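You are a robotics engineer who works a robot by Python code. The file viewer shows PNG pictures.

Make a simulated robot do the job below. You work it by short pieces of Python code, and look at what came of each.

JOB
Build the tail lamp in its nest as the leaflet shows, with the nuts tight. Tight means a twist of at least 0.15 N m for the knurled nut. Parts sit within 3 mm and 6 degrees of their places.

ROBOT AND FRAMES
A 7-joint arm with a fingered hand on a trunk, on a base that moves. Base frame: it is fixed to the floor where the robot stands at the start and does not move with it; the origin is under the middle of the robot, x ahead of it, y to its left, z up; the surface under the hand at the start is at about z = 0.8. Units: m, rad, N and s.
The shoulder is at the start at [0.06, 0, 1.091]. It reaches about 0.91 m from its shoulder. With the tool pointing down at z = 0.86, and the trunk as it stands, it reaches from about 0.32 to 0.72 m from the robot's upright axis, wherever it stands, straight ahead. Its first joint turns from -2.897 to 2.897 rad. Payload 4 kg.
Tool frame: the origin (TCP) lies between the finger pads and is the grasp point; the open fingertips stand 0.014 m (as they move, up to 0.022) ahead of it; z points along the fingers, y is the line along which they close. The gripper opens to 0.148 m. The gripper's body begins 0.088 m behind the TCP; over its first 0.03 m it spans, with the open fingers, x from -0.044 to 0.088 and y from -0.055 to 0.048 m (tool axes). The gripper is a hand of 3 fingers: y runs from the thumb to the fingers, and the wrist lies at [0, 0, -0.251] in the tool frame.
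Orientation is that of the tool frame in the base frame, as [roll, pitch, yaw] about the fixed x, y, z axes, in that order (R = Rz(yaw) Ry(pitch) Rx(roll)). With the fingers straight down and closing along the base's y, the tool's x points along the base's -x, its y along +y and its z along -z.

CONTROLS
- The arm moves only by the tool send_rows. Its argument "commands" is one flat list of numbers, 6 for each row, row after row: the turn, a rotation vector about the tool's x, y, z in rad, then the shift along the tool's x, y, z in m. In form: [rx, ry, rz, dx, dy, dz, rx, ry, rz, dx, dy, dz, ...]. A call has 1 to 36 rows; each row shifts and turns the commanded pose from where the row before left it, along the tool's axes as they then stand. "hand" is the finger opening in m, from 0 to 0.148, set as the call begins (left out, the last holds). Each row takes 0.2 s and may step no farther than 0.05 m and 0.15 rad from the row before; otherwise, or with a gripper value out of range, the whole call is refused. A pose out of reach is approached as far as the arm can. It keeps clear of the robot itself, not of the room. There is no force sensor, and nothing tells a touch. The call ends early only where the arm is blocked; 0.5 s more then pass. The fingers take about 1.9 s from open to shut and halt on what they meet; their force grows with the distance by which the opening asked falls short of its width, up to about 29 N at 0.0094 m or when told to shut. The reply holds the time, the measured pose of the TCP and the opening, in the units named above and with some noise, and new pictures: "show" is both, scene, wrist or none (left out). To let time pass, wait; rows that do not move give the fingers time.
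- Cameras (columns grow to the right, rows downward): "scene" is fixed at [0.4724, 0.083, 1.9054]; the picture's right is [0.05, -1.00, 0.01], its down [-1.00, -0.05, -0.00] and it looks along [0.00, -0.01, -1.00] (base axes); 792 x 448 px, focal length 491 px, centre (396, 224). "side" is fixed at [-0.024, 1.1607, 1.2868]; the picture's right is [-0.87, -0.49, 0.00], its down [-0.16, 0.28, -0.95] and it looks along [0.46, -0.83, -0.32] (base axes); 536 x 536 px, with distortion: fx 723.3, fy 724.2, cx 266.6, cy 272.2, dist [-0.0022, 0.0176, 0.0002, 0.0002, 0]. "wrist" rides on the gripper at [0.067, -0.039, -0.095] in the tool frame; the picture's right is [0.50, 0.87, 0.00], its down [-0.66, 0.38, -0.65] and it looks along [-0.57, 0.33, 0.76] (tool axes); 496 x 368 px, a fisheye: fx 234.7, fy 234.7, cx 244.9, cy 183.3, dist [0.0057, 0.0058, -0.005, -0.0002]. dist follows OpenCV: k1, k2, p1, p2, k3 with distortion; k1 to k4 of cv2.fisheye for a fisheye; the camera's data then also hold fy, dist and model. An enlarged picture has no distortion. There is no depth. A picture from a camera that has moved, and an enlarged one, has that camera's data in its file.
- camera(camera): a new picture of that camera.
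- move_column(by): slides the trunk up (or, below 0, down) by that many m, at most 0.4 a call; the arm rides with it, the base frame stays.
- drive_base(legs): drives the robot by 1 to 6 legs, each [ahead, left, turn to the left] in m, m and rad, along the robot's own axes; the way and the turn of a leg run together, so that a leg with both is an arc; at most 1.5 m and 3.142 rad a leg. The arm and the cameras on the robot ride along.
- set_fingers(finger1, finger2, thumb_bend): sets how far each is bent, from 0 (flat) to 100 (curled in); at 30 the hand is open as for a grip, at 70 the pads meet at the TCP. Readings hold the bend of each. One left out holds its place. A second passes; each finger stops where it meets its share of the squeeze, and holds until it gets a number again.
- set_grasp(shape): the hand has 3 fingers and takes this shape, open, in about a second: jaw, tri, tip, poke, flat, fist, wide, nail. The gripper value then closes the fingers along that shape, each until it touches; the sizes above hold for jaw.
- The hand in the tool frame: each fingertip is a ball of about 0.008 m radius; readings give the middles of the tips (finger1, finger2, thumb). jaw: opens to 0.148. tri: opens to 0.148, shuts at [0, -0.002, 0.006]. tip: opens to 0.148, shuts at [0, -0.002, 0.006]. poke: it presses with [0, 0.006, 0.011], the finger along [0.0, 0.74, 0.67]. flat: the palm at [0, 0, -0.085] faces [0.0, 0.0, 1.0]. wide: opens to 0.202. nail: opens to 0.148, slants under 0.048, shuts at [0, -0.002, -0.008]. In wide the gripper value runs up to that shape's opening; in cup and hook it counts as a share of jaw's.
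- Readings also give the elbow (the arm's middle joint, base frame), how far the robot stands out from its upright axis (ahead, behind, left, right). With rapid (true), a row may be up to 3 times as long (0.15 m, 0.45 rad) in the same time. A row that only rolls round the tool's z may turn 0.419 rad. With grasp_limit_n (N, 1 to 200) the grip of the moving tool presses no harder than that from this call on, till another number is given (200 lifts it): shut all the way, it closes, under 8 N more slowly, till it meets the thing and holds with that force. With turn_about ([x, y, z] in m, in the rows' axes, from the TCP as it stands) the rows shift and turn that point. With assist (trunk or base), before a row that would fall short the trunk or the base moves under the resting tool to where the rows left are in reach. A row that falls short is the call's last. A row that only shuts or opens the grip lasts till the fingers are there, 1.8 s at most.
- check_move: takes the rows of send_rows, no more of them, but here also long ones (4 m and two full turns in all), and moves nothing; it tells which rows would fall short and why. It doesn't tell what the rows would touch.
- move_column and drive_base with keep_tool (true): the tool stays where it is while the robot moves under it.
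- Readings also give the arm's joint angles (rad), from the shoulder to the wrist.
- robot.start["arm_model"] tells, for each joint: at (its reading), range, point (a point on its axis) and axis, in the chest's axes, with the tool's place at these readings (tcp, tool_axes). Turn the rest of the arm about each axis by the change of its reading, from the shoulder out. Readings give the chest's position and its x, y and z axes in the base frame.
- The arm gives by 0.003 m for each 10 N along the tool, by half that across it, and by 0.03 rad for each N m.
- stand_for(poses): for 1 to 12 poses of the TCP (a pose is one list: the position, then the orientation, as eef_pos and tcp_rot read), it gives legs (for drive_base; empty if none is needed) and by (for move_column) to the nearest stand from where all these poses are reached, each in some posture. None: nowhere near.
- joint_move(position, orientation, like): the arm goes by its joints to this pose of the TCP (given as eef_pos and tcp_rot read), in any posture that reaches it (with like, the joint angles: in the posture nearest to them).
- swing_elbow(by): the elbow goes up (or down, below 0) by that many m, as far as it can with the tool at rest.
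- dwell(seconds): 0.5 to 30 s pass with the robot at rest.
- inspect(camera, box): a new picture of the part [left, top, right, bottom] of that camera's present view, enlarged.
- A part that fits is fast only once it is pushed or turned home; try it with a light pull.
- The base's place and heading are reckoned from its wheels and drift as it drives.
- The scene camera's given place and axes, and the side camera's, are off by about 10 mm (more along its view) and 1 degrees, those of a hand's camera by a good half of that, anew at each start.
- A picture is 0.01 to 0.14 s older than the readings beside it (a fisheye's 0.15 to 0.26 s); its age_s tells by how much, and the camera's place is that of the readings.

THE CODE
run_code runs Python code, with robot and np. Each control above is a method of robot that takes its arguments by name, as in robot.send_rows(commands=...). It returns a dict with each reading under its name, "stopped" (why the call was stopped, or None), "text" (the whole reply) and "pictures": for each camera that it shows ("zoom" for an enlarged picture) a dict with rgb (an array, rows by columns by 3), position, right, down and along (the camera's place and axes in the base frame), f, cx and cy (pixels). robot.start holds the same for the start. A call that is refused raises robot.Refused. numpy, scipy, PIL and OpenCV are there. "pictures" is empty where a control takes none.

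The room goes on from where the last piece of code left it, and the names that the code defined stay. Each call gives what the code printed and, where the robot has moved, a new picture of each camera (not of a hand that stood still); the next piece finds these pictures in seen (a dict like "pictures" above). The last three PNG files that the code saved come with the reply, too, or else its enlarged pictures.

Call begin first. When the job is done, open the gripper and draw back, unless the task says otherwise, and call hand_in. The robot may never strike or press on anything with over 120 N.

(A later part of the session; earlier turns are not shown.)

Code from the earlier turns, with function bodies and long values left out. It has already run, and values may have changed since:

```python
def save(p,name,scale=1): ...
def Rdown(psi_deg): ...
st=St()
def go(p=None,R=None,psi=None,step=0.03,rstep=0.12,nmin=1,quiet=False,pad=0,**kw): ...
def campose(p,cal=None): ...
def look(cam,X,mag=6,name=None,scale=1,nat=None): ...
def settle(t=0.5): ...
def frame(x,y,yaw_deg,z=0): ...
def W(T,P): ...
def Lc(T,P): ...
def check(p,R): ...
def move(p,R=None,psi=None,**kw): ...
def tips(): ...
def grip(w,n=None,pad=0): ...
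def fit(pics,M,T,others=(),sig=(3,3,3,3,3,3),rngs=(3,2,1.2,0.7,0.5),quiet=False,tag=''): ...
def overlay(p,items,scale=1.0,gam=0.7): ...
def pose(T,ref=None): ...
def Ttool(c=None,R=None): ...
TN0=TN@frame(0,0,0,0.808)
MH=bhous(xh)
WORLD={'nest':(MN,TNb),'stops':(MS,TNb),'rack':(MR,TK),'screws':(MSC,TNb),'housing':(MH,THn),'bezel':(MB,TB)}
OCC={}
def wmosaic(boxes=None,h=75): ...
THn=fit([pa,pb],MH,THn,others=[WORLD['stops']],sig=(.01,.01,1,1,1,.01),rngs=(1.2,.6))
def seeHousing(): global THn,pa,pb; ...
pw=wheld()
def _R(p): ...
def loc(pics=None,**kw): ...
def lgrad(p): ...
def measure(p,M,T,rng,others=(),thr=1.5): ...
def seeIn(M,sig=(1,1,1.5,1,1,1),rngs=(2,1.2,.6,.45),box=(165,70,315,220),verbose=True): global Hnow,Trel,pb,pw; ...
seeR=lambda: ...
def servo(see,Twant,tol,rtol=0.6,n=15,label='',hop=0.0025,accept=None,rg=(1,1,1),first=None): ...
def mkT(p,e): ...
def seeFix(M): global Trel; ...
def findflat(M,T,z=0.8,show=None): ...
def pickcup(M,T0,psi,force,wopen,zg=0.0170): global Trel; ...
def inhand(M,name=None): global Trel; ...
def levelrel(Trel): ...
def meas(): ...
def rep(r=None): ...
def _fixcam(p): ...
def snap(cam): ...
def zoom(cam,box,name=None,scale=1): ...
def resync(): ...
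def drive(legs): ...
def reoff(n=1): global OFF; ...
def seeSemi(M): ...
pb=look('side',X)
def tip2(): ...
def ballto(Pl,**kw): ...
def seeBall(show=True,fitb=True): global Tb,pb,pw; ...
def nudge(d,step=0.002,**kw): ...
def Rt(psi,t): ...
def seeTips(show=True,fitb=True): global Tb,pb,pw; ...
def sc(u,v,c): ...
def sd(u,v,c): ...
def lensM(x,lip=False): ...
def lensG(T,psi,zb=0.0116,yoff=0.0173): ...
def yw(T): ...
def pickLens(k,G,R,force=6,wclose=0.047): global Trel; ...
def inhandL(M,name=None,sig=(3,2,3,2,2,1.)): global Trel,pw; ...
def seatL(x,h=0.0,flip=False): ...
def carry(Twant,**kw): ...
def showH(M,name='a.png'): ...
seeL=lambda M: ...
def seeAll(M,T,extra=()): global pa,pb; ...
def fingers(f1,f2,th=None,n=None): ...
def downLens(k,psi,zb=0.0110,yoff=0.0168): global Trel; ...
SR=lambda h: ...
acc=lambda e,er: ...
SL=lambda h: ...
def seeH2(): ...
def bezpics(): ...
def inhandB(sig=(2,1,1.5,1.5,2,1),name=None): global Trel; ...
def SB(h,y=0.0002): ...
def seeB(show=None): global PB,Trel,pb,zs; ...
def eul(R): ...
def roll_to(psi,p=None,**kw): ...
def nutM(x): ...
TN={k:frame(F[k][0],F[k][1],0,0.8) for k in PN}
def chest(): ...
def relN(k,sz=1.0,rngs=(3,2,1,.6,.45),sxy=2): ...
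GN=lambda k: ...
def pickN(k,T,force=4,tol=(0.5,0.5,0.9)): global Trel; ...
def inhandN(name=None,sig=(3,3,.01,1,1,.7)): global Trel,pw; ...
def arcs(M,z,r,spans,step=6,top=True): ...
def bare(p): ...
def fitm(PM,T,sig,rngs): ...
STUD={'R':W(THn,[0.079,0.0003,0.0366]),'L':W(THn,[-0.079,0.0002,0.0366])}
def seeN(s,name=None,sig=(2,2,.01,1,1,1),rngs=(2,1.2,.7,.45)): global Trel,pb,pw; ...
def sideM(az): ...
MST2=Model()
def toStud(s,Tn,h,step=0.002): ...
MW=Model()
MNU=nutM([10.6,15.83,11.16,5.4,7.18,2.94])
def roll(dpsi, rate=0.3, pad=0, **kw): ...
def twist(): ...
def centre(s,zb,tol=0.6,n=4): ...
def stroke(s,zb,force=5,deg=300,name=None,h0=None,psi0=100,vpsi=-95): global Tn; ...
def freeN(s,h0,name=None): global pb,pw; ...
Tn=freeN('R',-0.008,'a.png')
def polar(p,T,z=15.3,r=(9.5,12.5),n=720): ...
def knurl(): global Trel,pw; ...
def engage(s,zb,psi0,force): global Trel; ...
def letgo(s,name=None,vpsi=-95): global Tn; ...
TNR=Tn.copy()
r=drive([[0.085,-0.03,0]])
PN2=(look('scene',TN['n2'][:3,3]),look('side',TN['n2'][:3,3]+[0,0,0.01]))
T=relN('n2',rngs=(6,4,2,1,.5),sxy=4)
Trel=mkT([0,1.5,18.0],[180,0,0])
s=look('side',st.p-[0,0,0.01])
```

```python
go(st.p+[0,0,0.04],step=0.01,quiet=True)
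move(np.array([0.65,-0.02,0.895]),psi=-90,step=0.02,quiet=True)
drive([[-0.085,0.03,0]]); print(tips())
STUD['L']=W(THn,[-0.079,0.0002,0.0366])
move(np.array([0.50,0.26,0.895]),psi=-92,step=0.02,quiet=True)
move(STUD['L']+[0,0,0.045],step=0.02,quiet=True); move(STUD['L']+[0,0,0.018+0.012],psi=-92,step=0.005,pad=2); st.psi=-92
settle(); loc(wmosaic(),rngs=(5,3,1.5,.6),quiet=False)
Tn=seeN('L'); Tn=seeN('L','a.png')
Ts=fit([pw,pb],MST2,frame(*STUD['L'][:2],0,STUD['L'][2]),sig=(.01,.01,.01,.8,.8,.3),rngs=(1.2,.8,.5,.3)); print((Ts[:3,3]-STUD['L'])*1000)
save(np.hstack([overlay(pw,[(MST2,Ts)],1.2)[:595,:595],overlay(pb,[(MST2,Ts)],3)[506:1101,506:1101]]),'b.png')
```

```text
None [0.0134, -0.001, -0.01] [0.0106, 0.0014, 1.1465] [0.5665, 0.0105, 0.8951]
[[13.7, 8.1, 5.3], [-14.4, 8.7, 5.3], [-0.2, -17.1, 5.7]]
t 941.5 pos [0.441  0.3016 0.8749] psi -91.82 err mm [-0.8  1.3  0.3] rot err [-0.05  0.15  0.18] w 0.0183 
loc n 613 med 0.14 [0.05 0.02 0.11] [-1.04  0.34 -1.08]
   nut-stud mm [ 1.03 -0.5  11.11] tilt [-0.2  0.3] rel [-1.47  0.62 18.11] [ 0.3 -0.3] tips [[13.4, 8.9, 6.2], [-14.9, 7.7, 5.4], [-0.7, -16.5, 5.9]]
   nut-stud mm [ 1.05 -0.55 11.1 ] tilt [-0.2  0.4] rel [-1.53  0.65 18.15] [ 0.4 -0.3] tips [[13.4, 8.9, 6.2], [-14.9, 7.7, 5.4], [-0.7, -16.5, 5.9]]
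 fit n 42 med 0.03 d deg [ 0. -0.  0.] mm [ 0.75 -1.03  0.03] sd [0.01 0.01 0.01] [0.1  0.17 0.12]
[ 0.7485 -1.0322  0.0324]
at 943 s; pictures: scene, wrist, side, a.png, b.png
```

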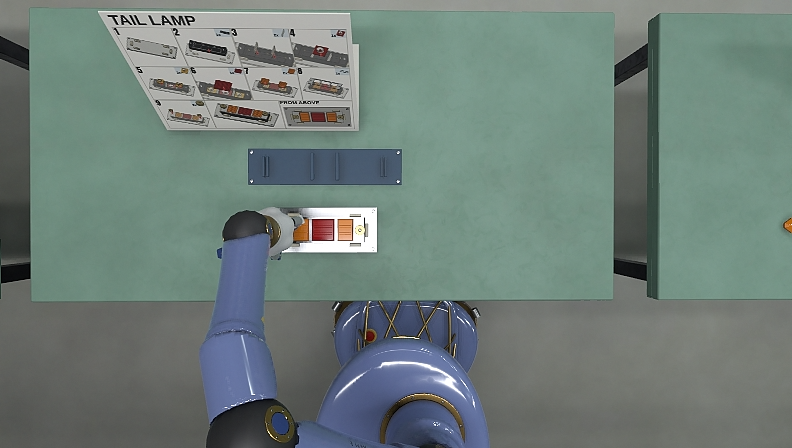

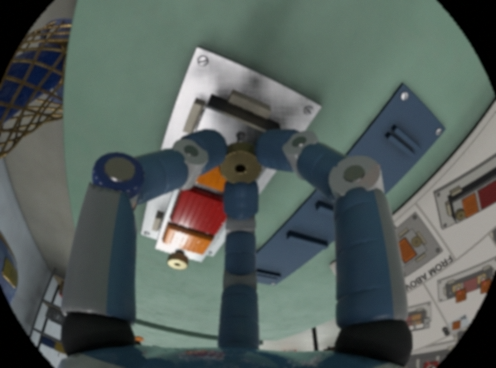

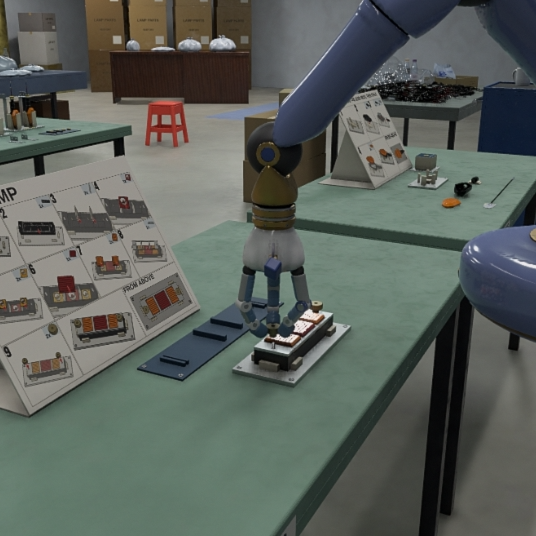

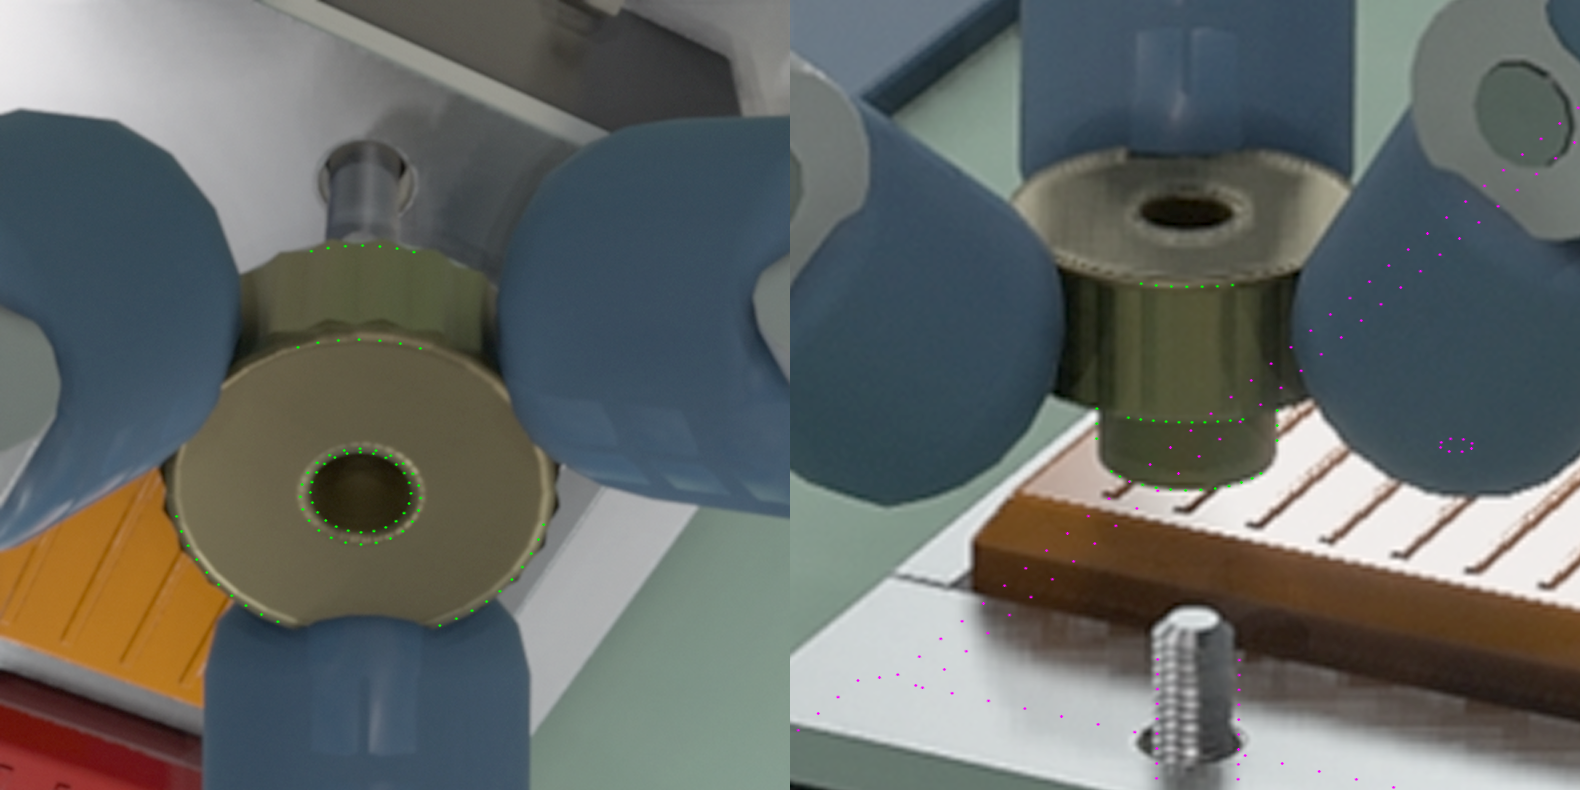

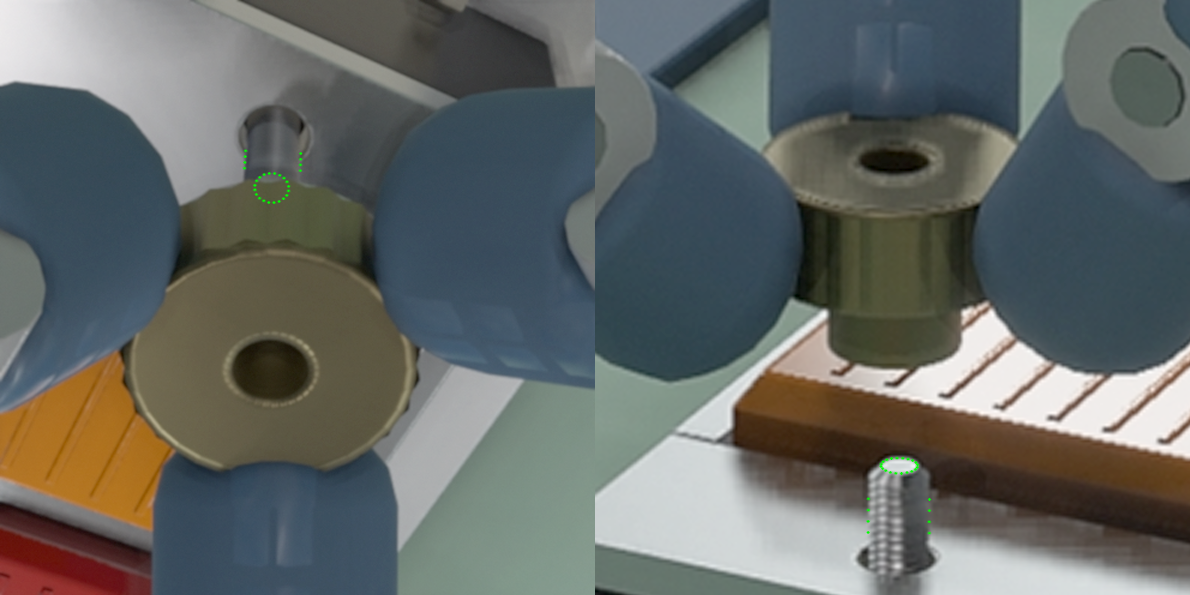

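```python
print((Lc(THn,STUD['R'])*1000).round(2),(Lc(THn,Ts[:3,3])*1000).round(2))
STUD['L']=Ts[:3,3].copy()
go(st.p+[0,0,0.005],quiet=True); roll(120,rate=0.15,pad=2)
Tn=seeN('L'); Tn=seeN('L','a.png')
Ts=fit([pw,pb],MST2,frame(*STUD['L'][:2],0,STUD['L'][2]),sig=(.01,.01,.01,.8,.8,.3),rngs=(1.0,.7,.5,.3)); print((Ts[:3,3]-STUD['L'])*1000)
save(np.hstack([overlay(pw,[(MST2,Ts)],1.2)[:595,:595],overlay(pb,[(MST2,Ts)],3)[606:1201,506:1101]]),'b.png')
```

```text
[80.16 -0.12 36.54] [-77.93   0.89  36.63]
   nut-stud mm [-1.1   0.4  16.16] tilt [0.1 0.8] rel [-0.75 -0.35 17.1 ] [-0.2  0.5] tips [[14.3, 7.4, 4.5], [-13.8, 8.9, 6.2], [-0.7, -16.5, 5.9]]
   nut-stud mm [-1.12  0.36 16.16] tilt [0.3 1.1] rel [-0.69 -0.36 17.15] [-0.5  0.7] tips [[14.3, 7.4, 4.5], [-13.8, 8.9, 6.2], [-0.7, -16.5, 5.9]]
 fit n 53 med 0.05 d deg [ 0. -0.  0.] mm [-0.05 -0.05 -0.07] sd [0.01 0.01 0.01] [0.07 0.08 0.07]
[-0.0541 -0.0522 -0.0731]
at 949 s; pictures: scene, wrist, side, a.png, b.png
```

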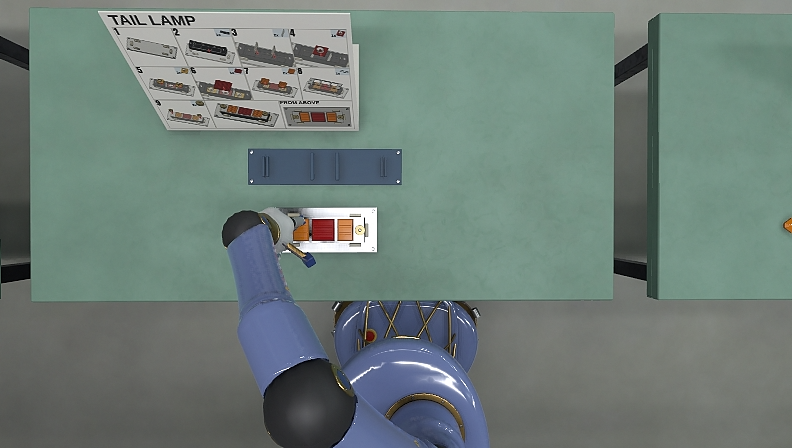

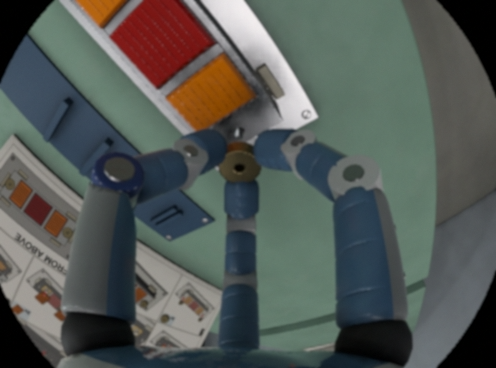

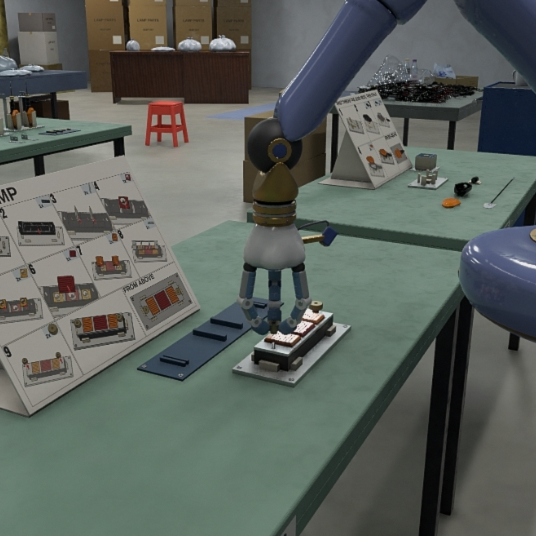

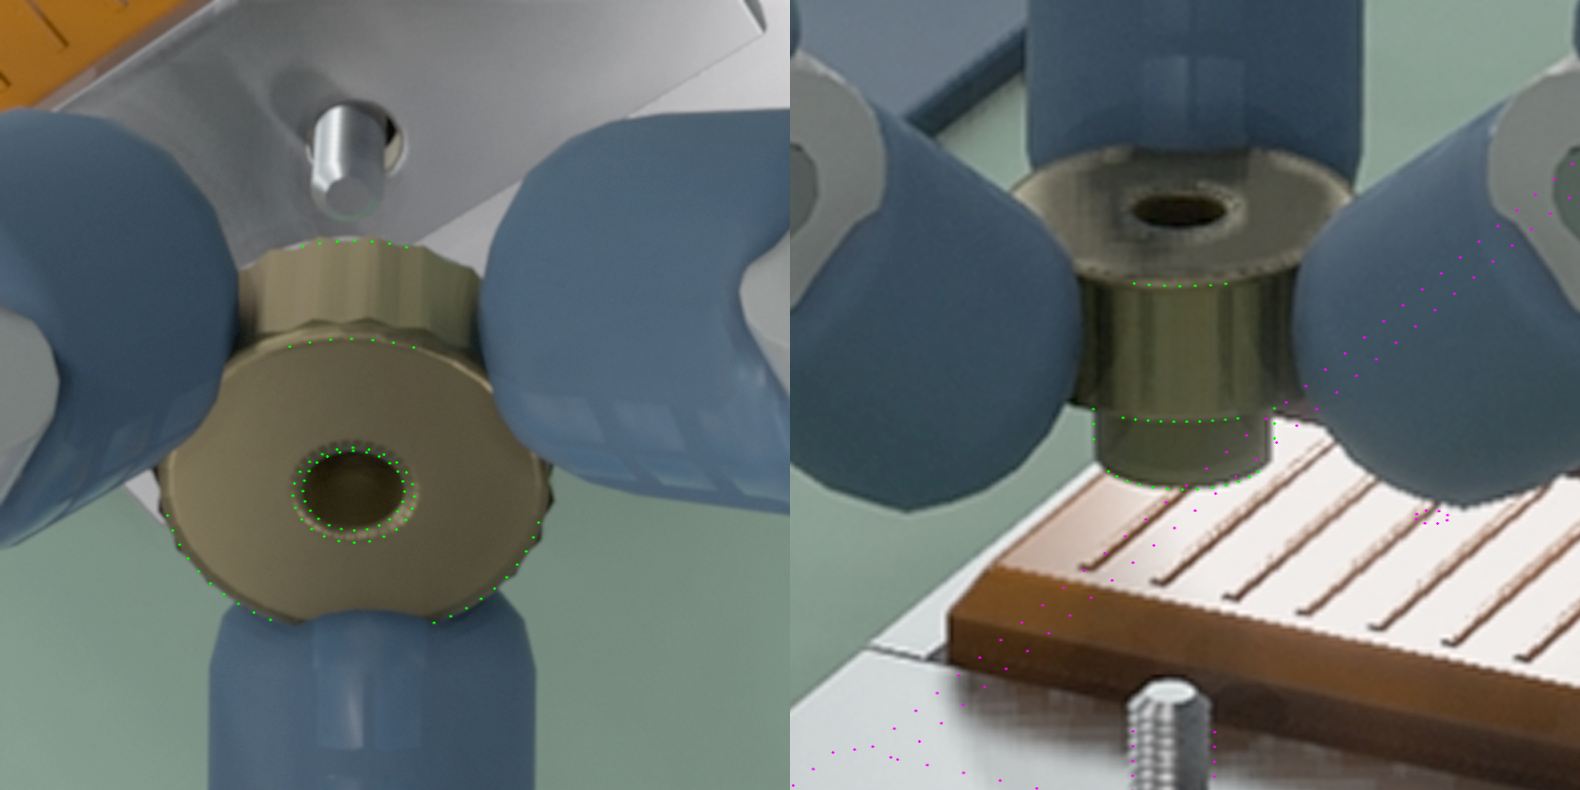

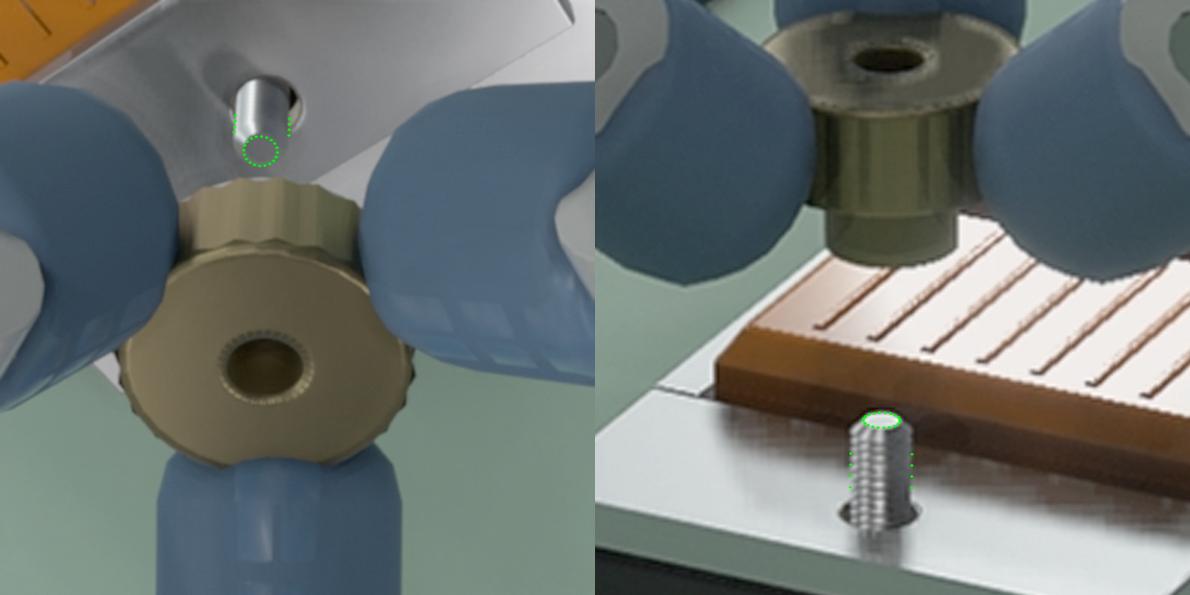

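```python
def housingFromStuds():
    global THn
    d=STUD['R']-STUD['L']; c=(STUD['R']+STUD['L'])/2
    THn=frame(c[0],c[1],np.degrees(np.arctan2(d[1],d[0])),0.808)@frame(0,-0.0002,0,0); WORLD['housing']=(MH,THn); print('housing',pose(THn,TN0))
STUD['L']=Ts[:3,3].copy(); housingFromStuds()
Tn=seeN('L'); toStud('L',Tn,0.0025,step=0.003)
for i in range(6):
    Tn=seeN('L','a.png',sig=(1.5,1.5,.01,.7,.7,.5),rngs=(1.2,.8,.5,.35))
    e=(Tn[:3,3]-STUD['L'])*1000
    if np.hypot(*e[:2])<0.5 and e[2]<2: break
    go(st.p+np.array([-e[0]*0.75,-e[1]*0.75,(1.2-e[2])*0.8])/1000,step=0.001,pad=2,quiet=True)
```

```text
housing mm [0.39 0.28 0.  ] deg [0.   0.   0.01]
   nut-stud mm [-1.13  0.51 16.27] tilt [0.2 1. ] rel [-0.66 -0.39 17.05] [-0.4  0.6] tips [[14.3, 7.4, 4.5], [-13.8, 8.9, 6.2], [-0.7, -16.5, 5.9]]
   nut-stud mm [-0.11  0.54  2.38] tilt [0.2 1.1] rel [-0.54 -0.07 17.42] [-0.4  0.8] tips [[14.5, 9.2, 5.8], [-13.8, 8.9, 6.2], [-0.7, -16.5, 5.9]]
   nut-stud mm [-0.    0.26  1.19] tilt [0.3 1.1] rel [-0.56  0.17 17.75] [-0.5  0.8] tips [[14.5, 9.2, 5.8], [-13.8, 8.9, 6.2], [-0.7, -16.5, 5.9]]
at 952 s; pictures: scene, wrist, side, a.png
```

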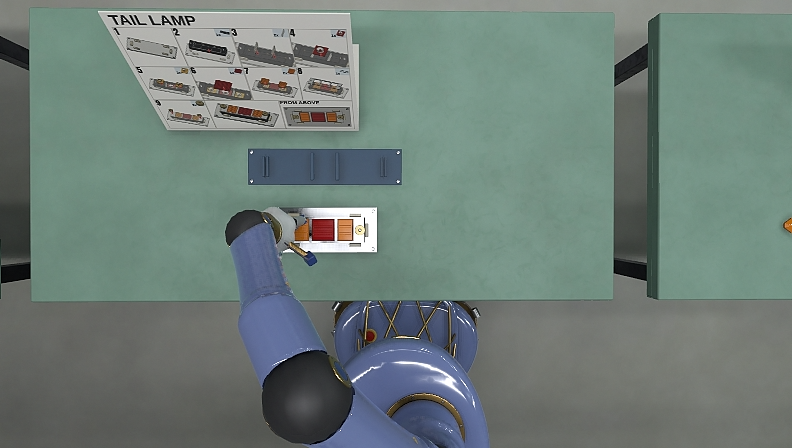

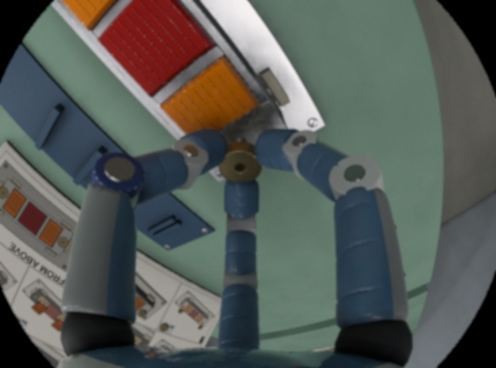

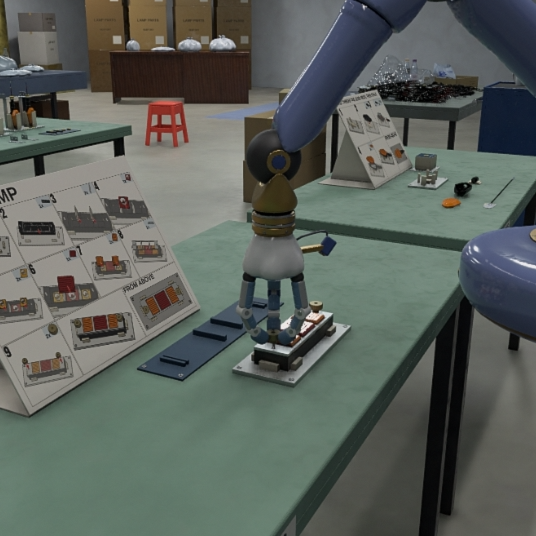

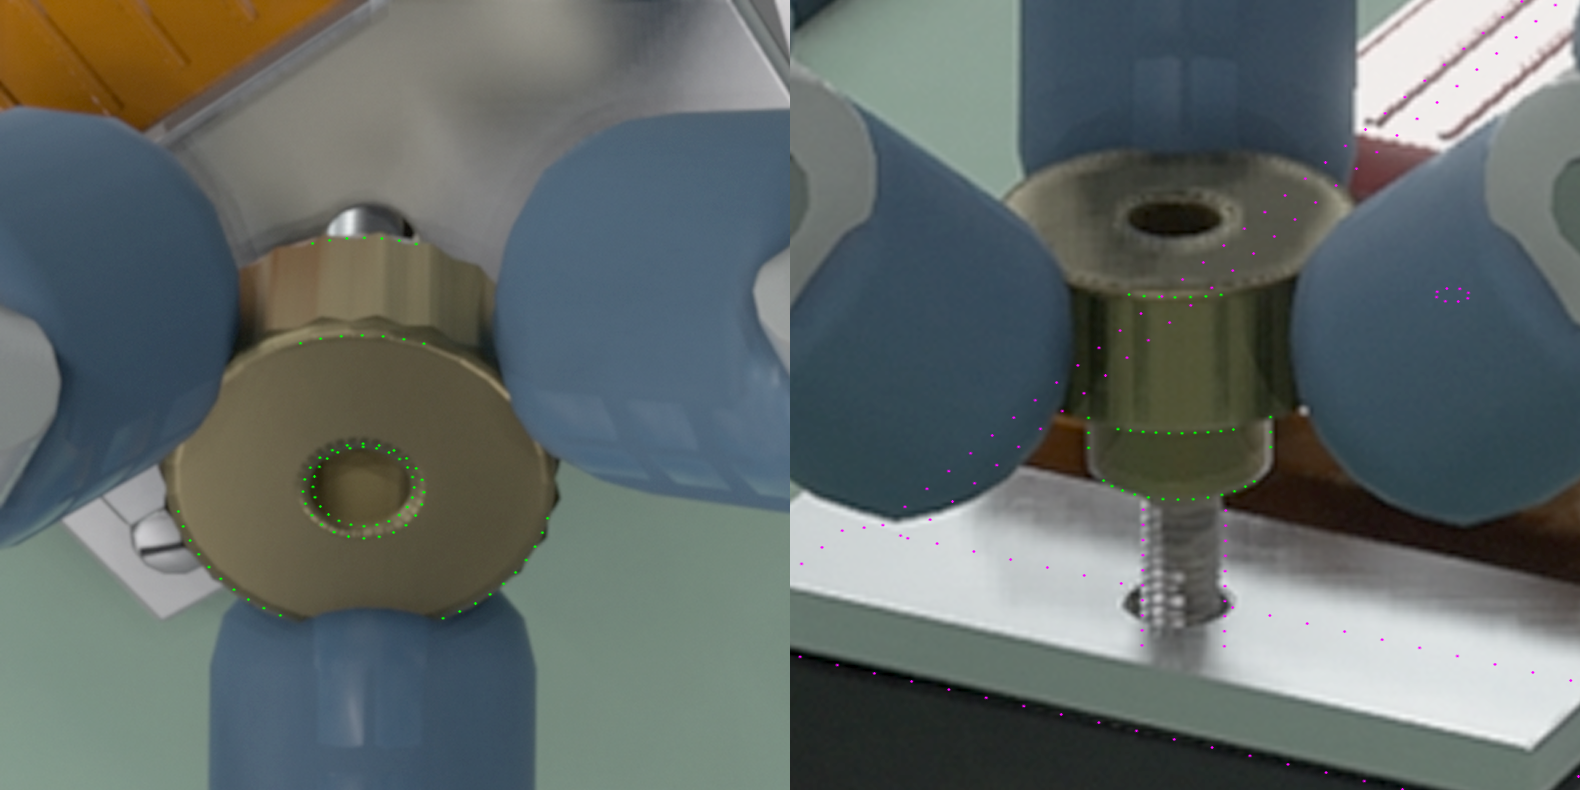

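```python
go(st.p+np.array([0,-0.15,-3.3])/1000,step=0.0007,pad=2,quiet=True)
Tn=seeN('L','a.png',sig=(1.5,1.5,.01,.7,.7,1.5),rngs=(2.5,2,1.2,.8,.5,.35))
e=(Tn[:3,3]-STUD['L'])*1000
if e[2]<-1.2 and np.hypot(*e[:2])<1.0:
    go(st.p+np.array([-0.5*e[0],-0.5*e[1],-5.2-e[2]])/1000,step=0.0007,pad=2,quiet=True)
    Tn=seeN('L','a.png',sig=(1.5,1.5,.01,.7,.7,1.5),rngs=(2.5,2,1.2,.8,.5,.35))
```

```text
nut-stud mm [-0.57  0.15 -2.92] tilt [0.5 1.5] rel [-0.46  0.36 18.01] [-0.9  0.9] tips [[14.5, 9.2, 5.8], [-13.8, 8.9, 6.2], [-0.7, -16.5, 5.9]]
   nut-stud mm [ 0.08 -0.07 -5.18] tilt [-0.6  0.1] rel [-0.62  0.27 17.75] [0.7 0.3] tips [[14.5, 9.2, 5.8], [-13.8, 8.9, 6.2], [-0.7, -16.5, 5.9]]
at 956 s; pictures: scene, wrist, side, a.png
```

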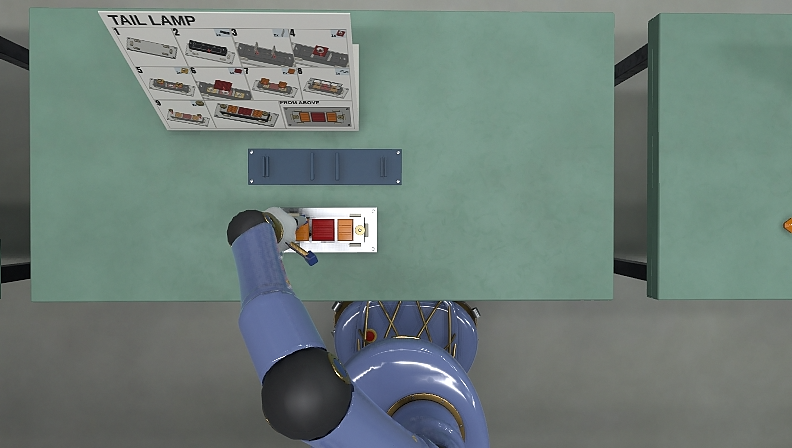

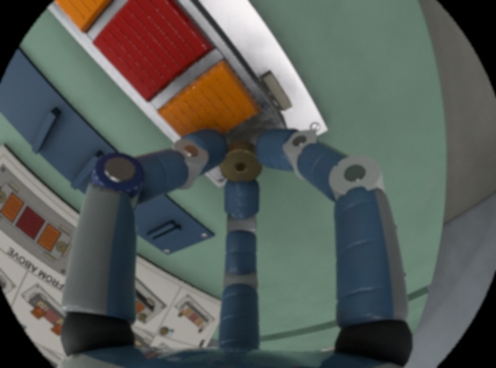

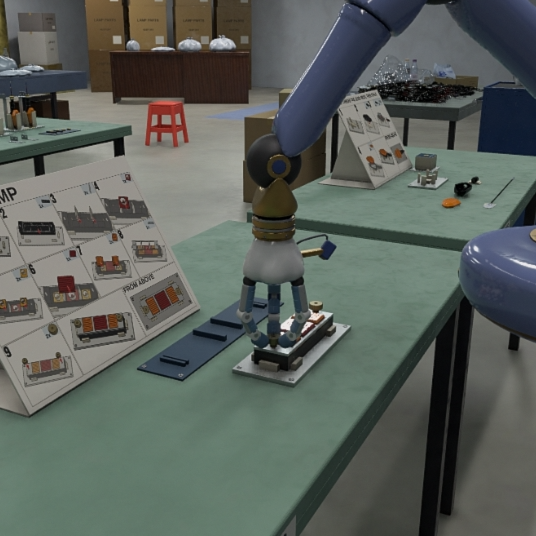

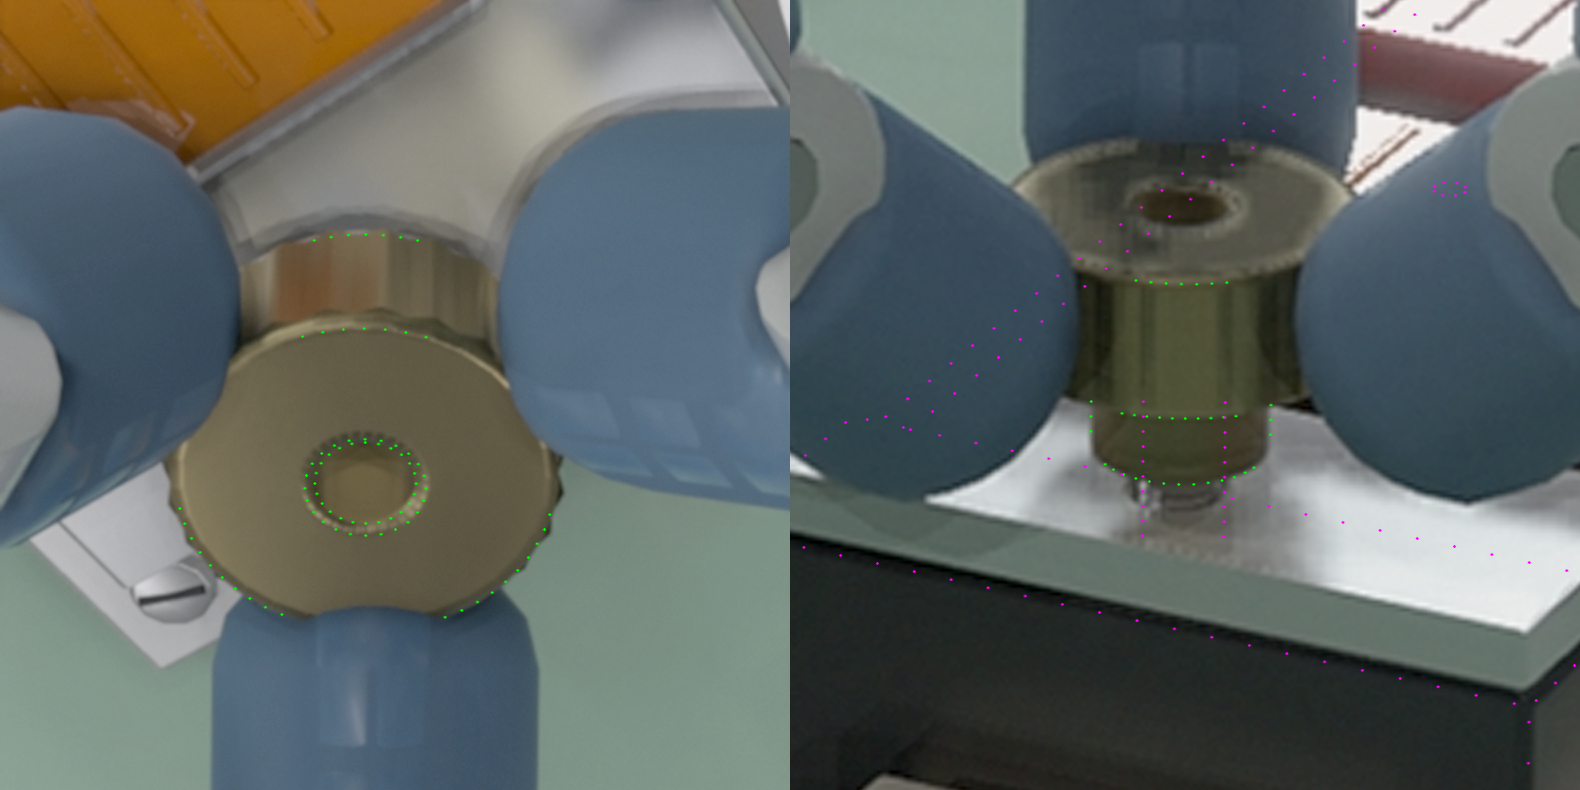

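```python
COR=np.zeros(3)
letgo('L',None,vpsi=28)
def stroke(s,zb,force=5,deg=300,name=None,psi0=110,vpsi=-92,press=0.0):
    engage(s,zb,psi0,force)
    if press: go(st.p+[0,0,-press],quiet=True)
    n=int(round(deg/100))
    for i in range(n):
        roll(-deg/n,rate=0.21); print('  ',round(st.psi),twist(),((np.array(st.r['eef_pos'])-st.p)*1000).round(1))
    Tn[2,3]-=0.0006; letgo(s,name,vpsi)
stroke('L',0.0442,press=0.0008,name='a.png')
stroke('L',0.0438,name='b.png')
```

```text
grip t 957.4 w 0.0314 [61.0, 61.0, 61.0] [[21.3, 12.0, 5.1], [-21.5, 11.6, 5.9], [-0.2, -24.1, 6.0]]
code140:3: RuntimeWarning: invalid value encountered in scalar divide
  a=-np.radians(dpsi); n=int(np.ceil(abs(a)/rate)); rows=[[0,0,a/n,0,0,0]]*n+[[0]*6]*pad
free nut - stud [-0.09  0.04 -5.4 ] tilt [-0.1  0.1]
world knurl phase -7.0 (3.1)
 0 e mm [ 0.41 -1.    0.99] deg [ 0.01 -0.08  0.1 ] 
 1 e mm [0.86 0.12 0.51] deg [ 0.03 -0.03  0.08] 
 2 e mm [0.87 0.12 0.49] deg [ 0.03 -0.04  0.08] 
 3 e mm [-0.34 -0.29 -0.18] deg [0.01 0.01 0.06] OK
grip t 967.7 w 0.0172 [65.0, 66.0, 65.0] [[15.1, 9.2, 5.9], [-13.5, 8.3, 5.4], [-0.1, -15.6, 6.4]]
twist -0.3 r 16.3 c [0.5 0.6 6.1] knurl 3.8 (2.5) c [ 0.5 -0.1 19.1]
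   10 twist -0.1 r 16.4 c [ 0.5 -0.6  6.1] [ 0.7  1.4 -1.2]
   -90 twist 1.5 r 16.4 c [-0.3 -0.3  6. ] [-0.1 -0.7 -1.2]
   -190 twist -1.5 r 16.1 c [0.  0.  6.1] [-0.8  0.9 -1.9]
grip t 976.8 w 0.0313 [61.0, 61.0, 61.0] [[20.4, 11.4, 6.6], [-21.2, 11.8, 5.7], [-0.1, -23.5, 6.2]]
free nut - stud [-0.35  0.51 -6.32] tilt [0.  0.4]
world knurl phase 0.6 (0.8)
 0 e mm [-0.14 -0.22 -0.56] deg [-0.38  0.21  0.07] OK
grip t 985.8 w 0.0172 [66.0, 66.0, 65.0] [[13.5, 7.5, 6.2], [-13.5, 7.7, 6.3], [-0.2, -17.2, 6.4]]
twist -0.4 r 16.1 c [-0.1 -0.7  6.3] knurl -3.6 (0.8) c [-0.8  0.4 20.1]
   10 twist -0.4 r 16.1 c [-0.1 -0.7  6.3] [-0.1 -0.7 -1.6]
   -90 twist -0.4 r 16.1 c [-0.1 -0.7  6.3] [-0.6  0.6 -1.4]
   -190 twist -0.4 r 16.1 c [-0.1 -0.7  6.3] [-0.4  0.9 -1.8]
grip t 994.4 w 0.0325 [61.0, 61.0, 61.0] [[21.2, 12.2, 6.0], [-21.6, 12.0, 5.3], [-0.3, -23.9, 6.4]]
free nut - stud [-0.33  0.14 -6.81] tilt [0.  0.4]
world knurl phase 4.7 (0.7)
at 998 s; pictures: scene, wrist, side, a.png, b.png
```

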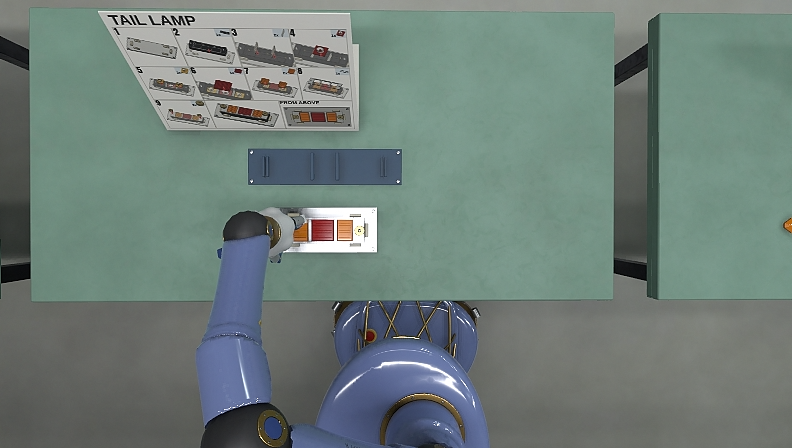

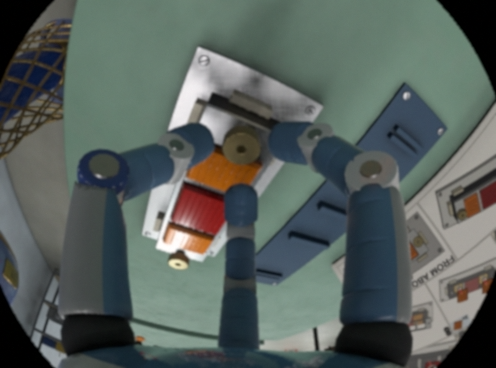

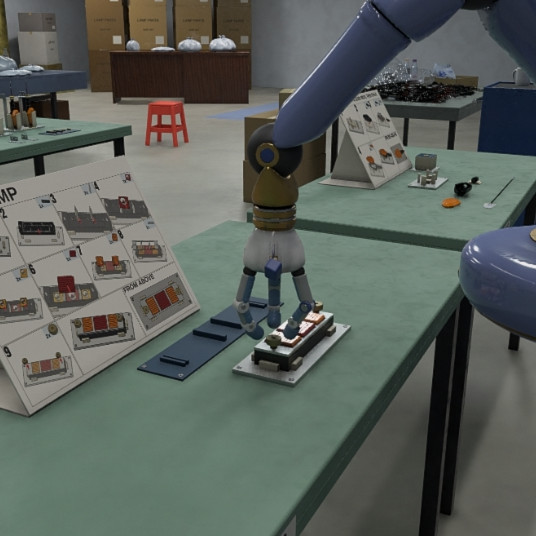

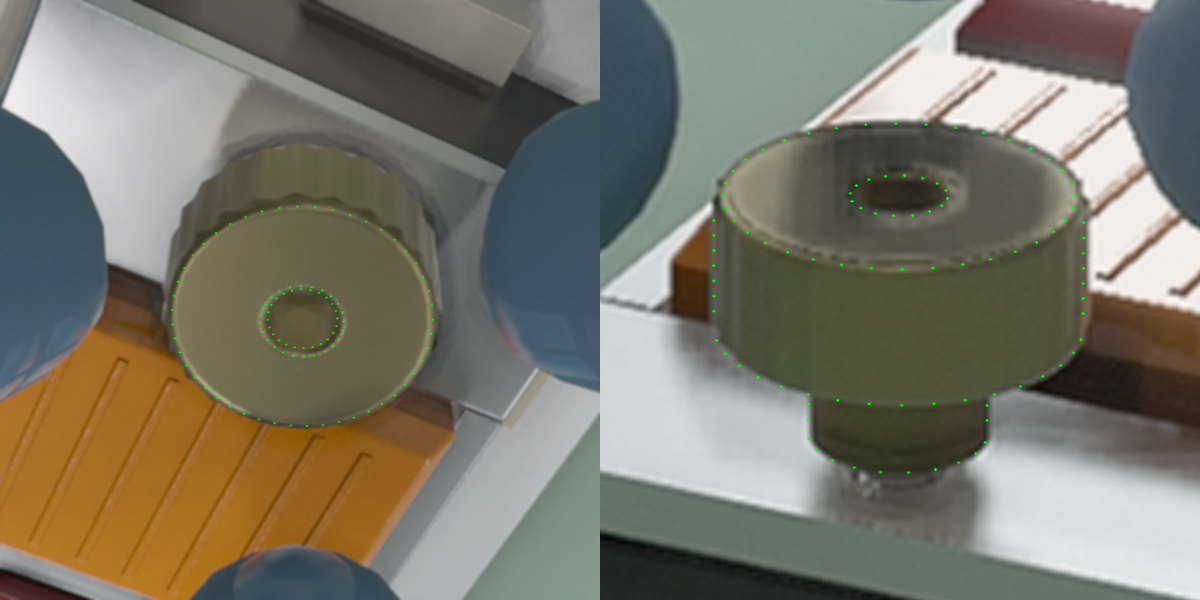

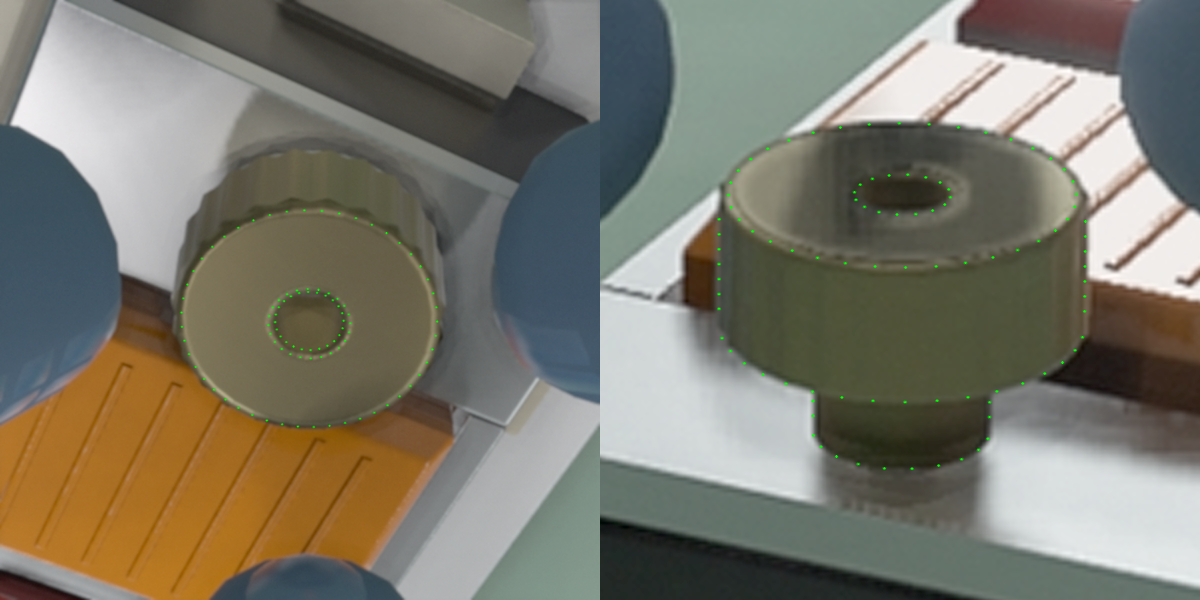

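```python
stroke('L',0.0433)
stroke('L',0.0430,name='a.png')
stroke('L',0.0427,force=6,name='b.png')
```

```text
0 e mm [-0.3  -0.09 -0.58] deg [-0.35  0.05 -0.11] OK
grip t 1003.4 w 0.017 [65.0, 66.0, 65.0] [[15.4, 8.8, 4.8], [-12.9, 8.1, 6.3], [-0.3, -16.2, 5.9]]
twist -1.1 r 16.4 c [0.7 0.2 5.7] knurl 2.8 (0.3) c [-0.2  0.3 20.1]
   10 twist 0.9 r 16.8 c [ 0.3 -0.8  5.7] [ 0.3  0.4 -0.3]
   -90 twist 0.4 r 16.4 c [0.7 0.7 5.4] [ 0.1 -0.1 -0.5]
   -190 twist 0.4 r 16.4 c [0.7 0.7 5.4] [-1.4  0.5 -1.1]
grip t 1011.9 w 0.0319 [62.0, 61.0, 61.0] [[21.3, 12.2, 5.9], [-20.7, 11.8, 6.2], [-0.2, -24.1, 5.7]]
free nut - stud [ 0.38  0.04 -7.4 ] tilt [0.  0.3]
world knurl phase -6.7 (0.8)
 0 e mm [-0.2  -0.05  0.05] deg [-0.36  0.27 -0.07] OK
grip t 1021.5 w 0.0173 [66.0, 66.0, 66.0] [[13.9, 7.7, 4.8], [-14.7, 8.2, 4.4], [0.0, -15.8, 5.6]]
twist -0.0 r 16.2 c [-0.3  0.   4.9] knurl 6.3 (1.0) c [-0.1  0.5 19.8]
   10 twist 0.4 r 16.6 c [0.  0.3 5.4] [ 1.  -0.2  0.3]
   -90 twist 2.2 r 16.4 c [-0.5  0.4  5.2] [-1.   0.6 -0. ]
   -190 twist -2.0 r 16.6 c [0.5 0.3 5.6] [-0.4  1.2 -0.9]
grip t 1030.6 w 0.0351 [61.0, 61.0, 60.0] [[20.7, 11.5, 5.1], [-21.6, 13.2, 5.7], [-0.2, -24.7, 5.6]]
free nut - stud [ 0.56 -0.57 -8.05] tilt [-0.   0.3]
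world knurl phase 0.4 (0.5)
 0 e mm [-0.09  0.12  0.16] deg [ 0.41 -0.09 -0.06] OK
grip t 1040.1 w 0.0183 [65.0, 66.0, 65.0] [[14.8, 8.9, 5.5], [-14.3, 8.4, 4.9], [-0.1, -16.5, 6.0]]
twist 0.4 r 16.4 c [0.4 0.  5.4] knurl -2.4 (1.6) c [-0.2  0.2 20.1]
   10 twist 0.8 r 16.4 c [-0.1  0.1  6. ] [ 0.  -0.7 -0.8]
   -90 twist -0.6 r 16.6 c [-0.5 -0.2  4.9] [-0.5 -0.2 -0.8]
   -190 twist 4.7 r 16.3 c [-0.5 -0.   5. ] [-1.8  1.3 -1.8]
grip t 1049.5 w 0.0339 [60.0, 61.0, 61.0] [[22.9, 13.4, 6.4], [-21.8, 11.4, 6.7], [-0.5, -23.5, 5.3]]
free nut - stud [ 0.04 -0.14 -8.62] tilt [-0.   0.3]
world knurl phase 4.6 (0.6)
at 1053 s; pictures: scene, wrist, side, a.png, b.png
```

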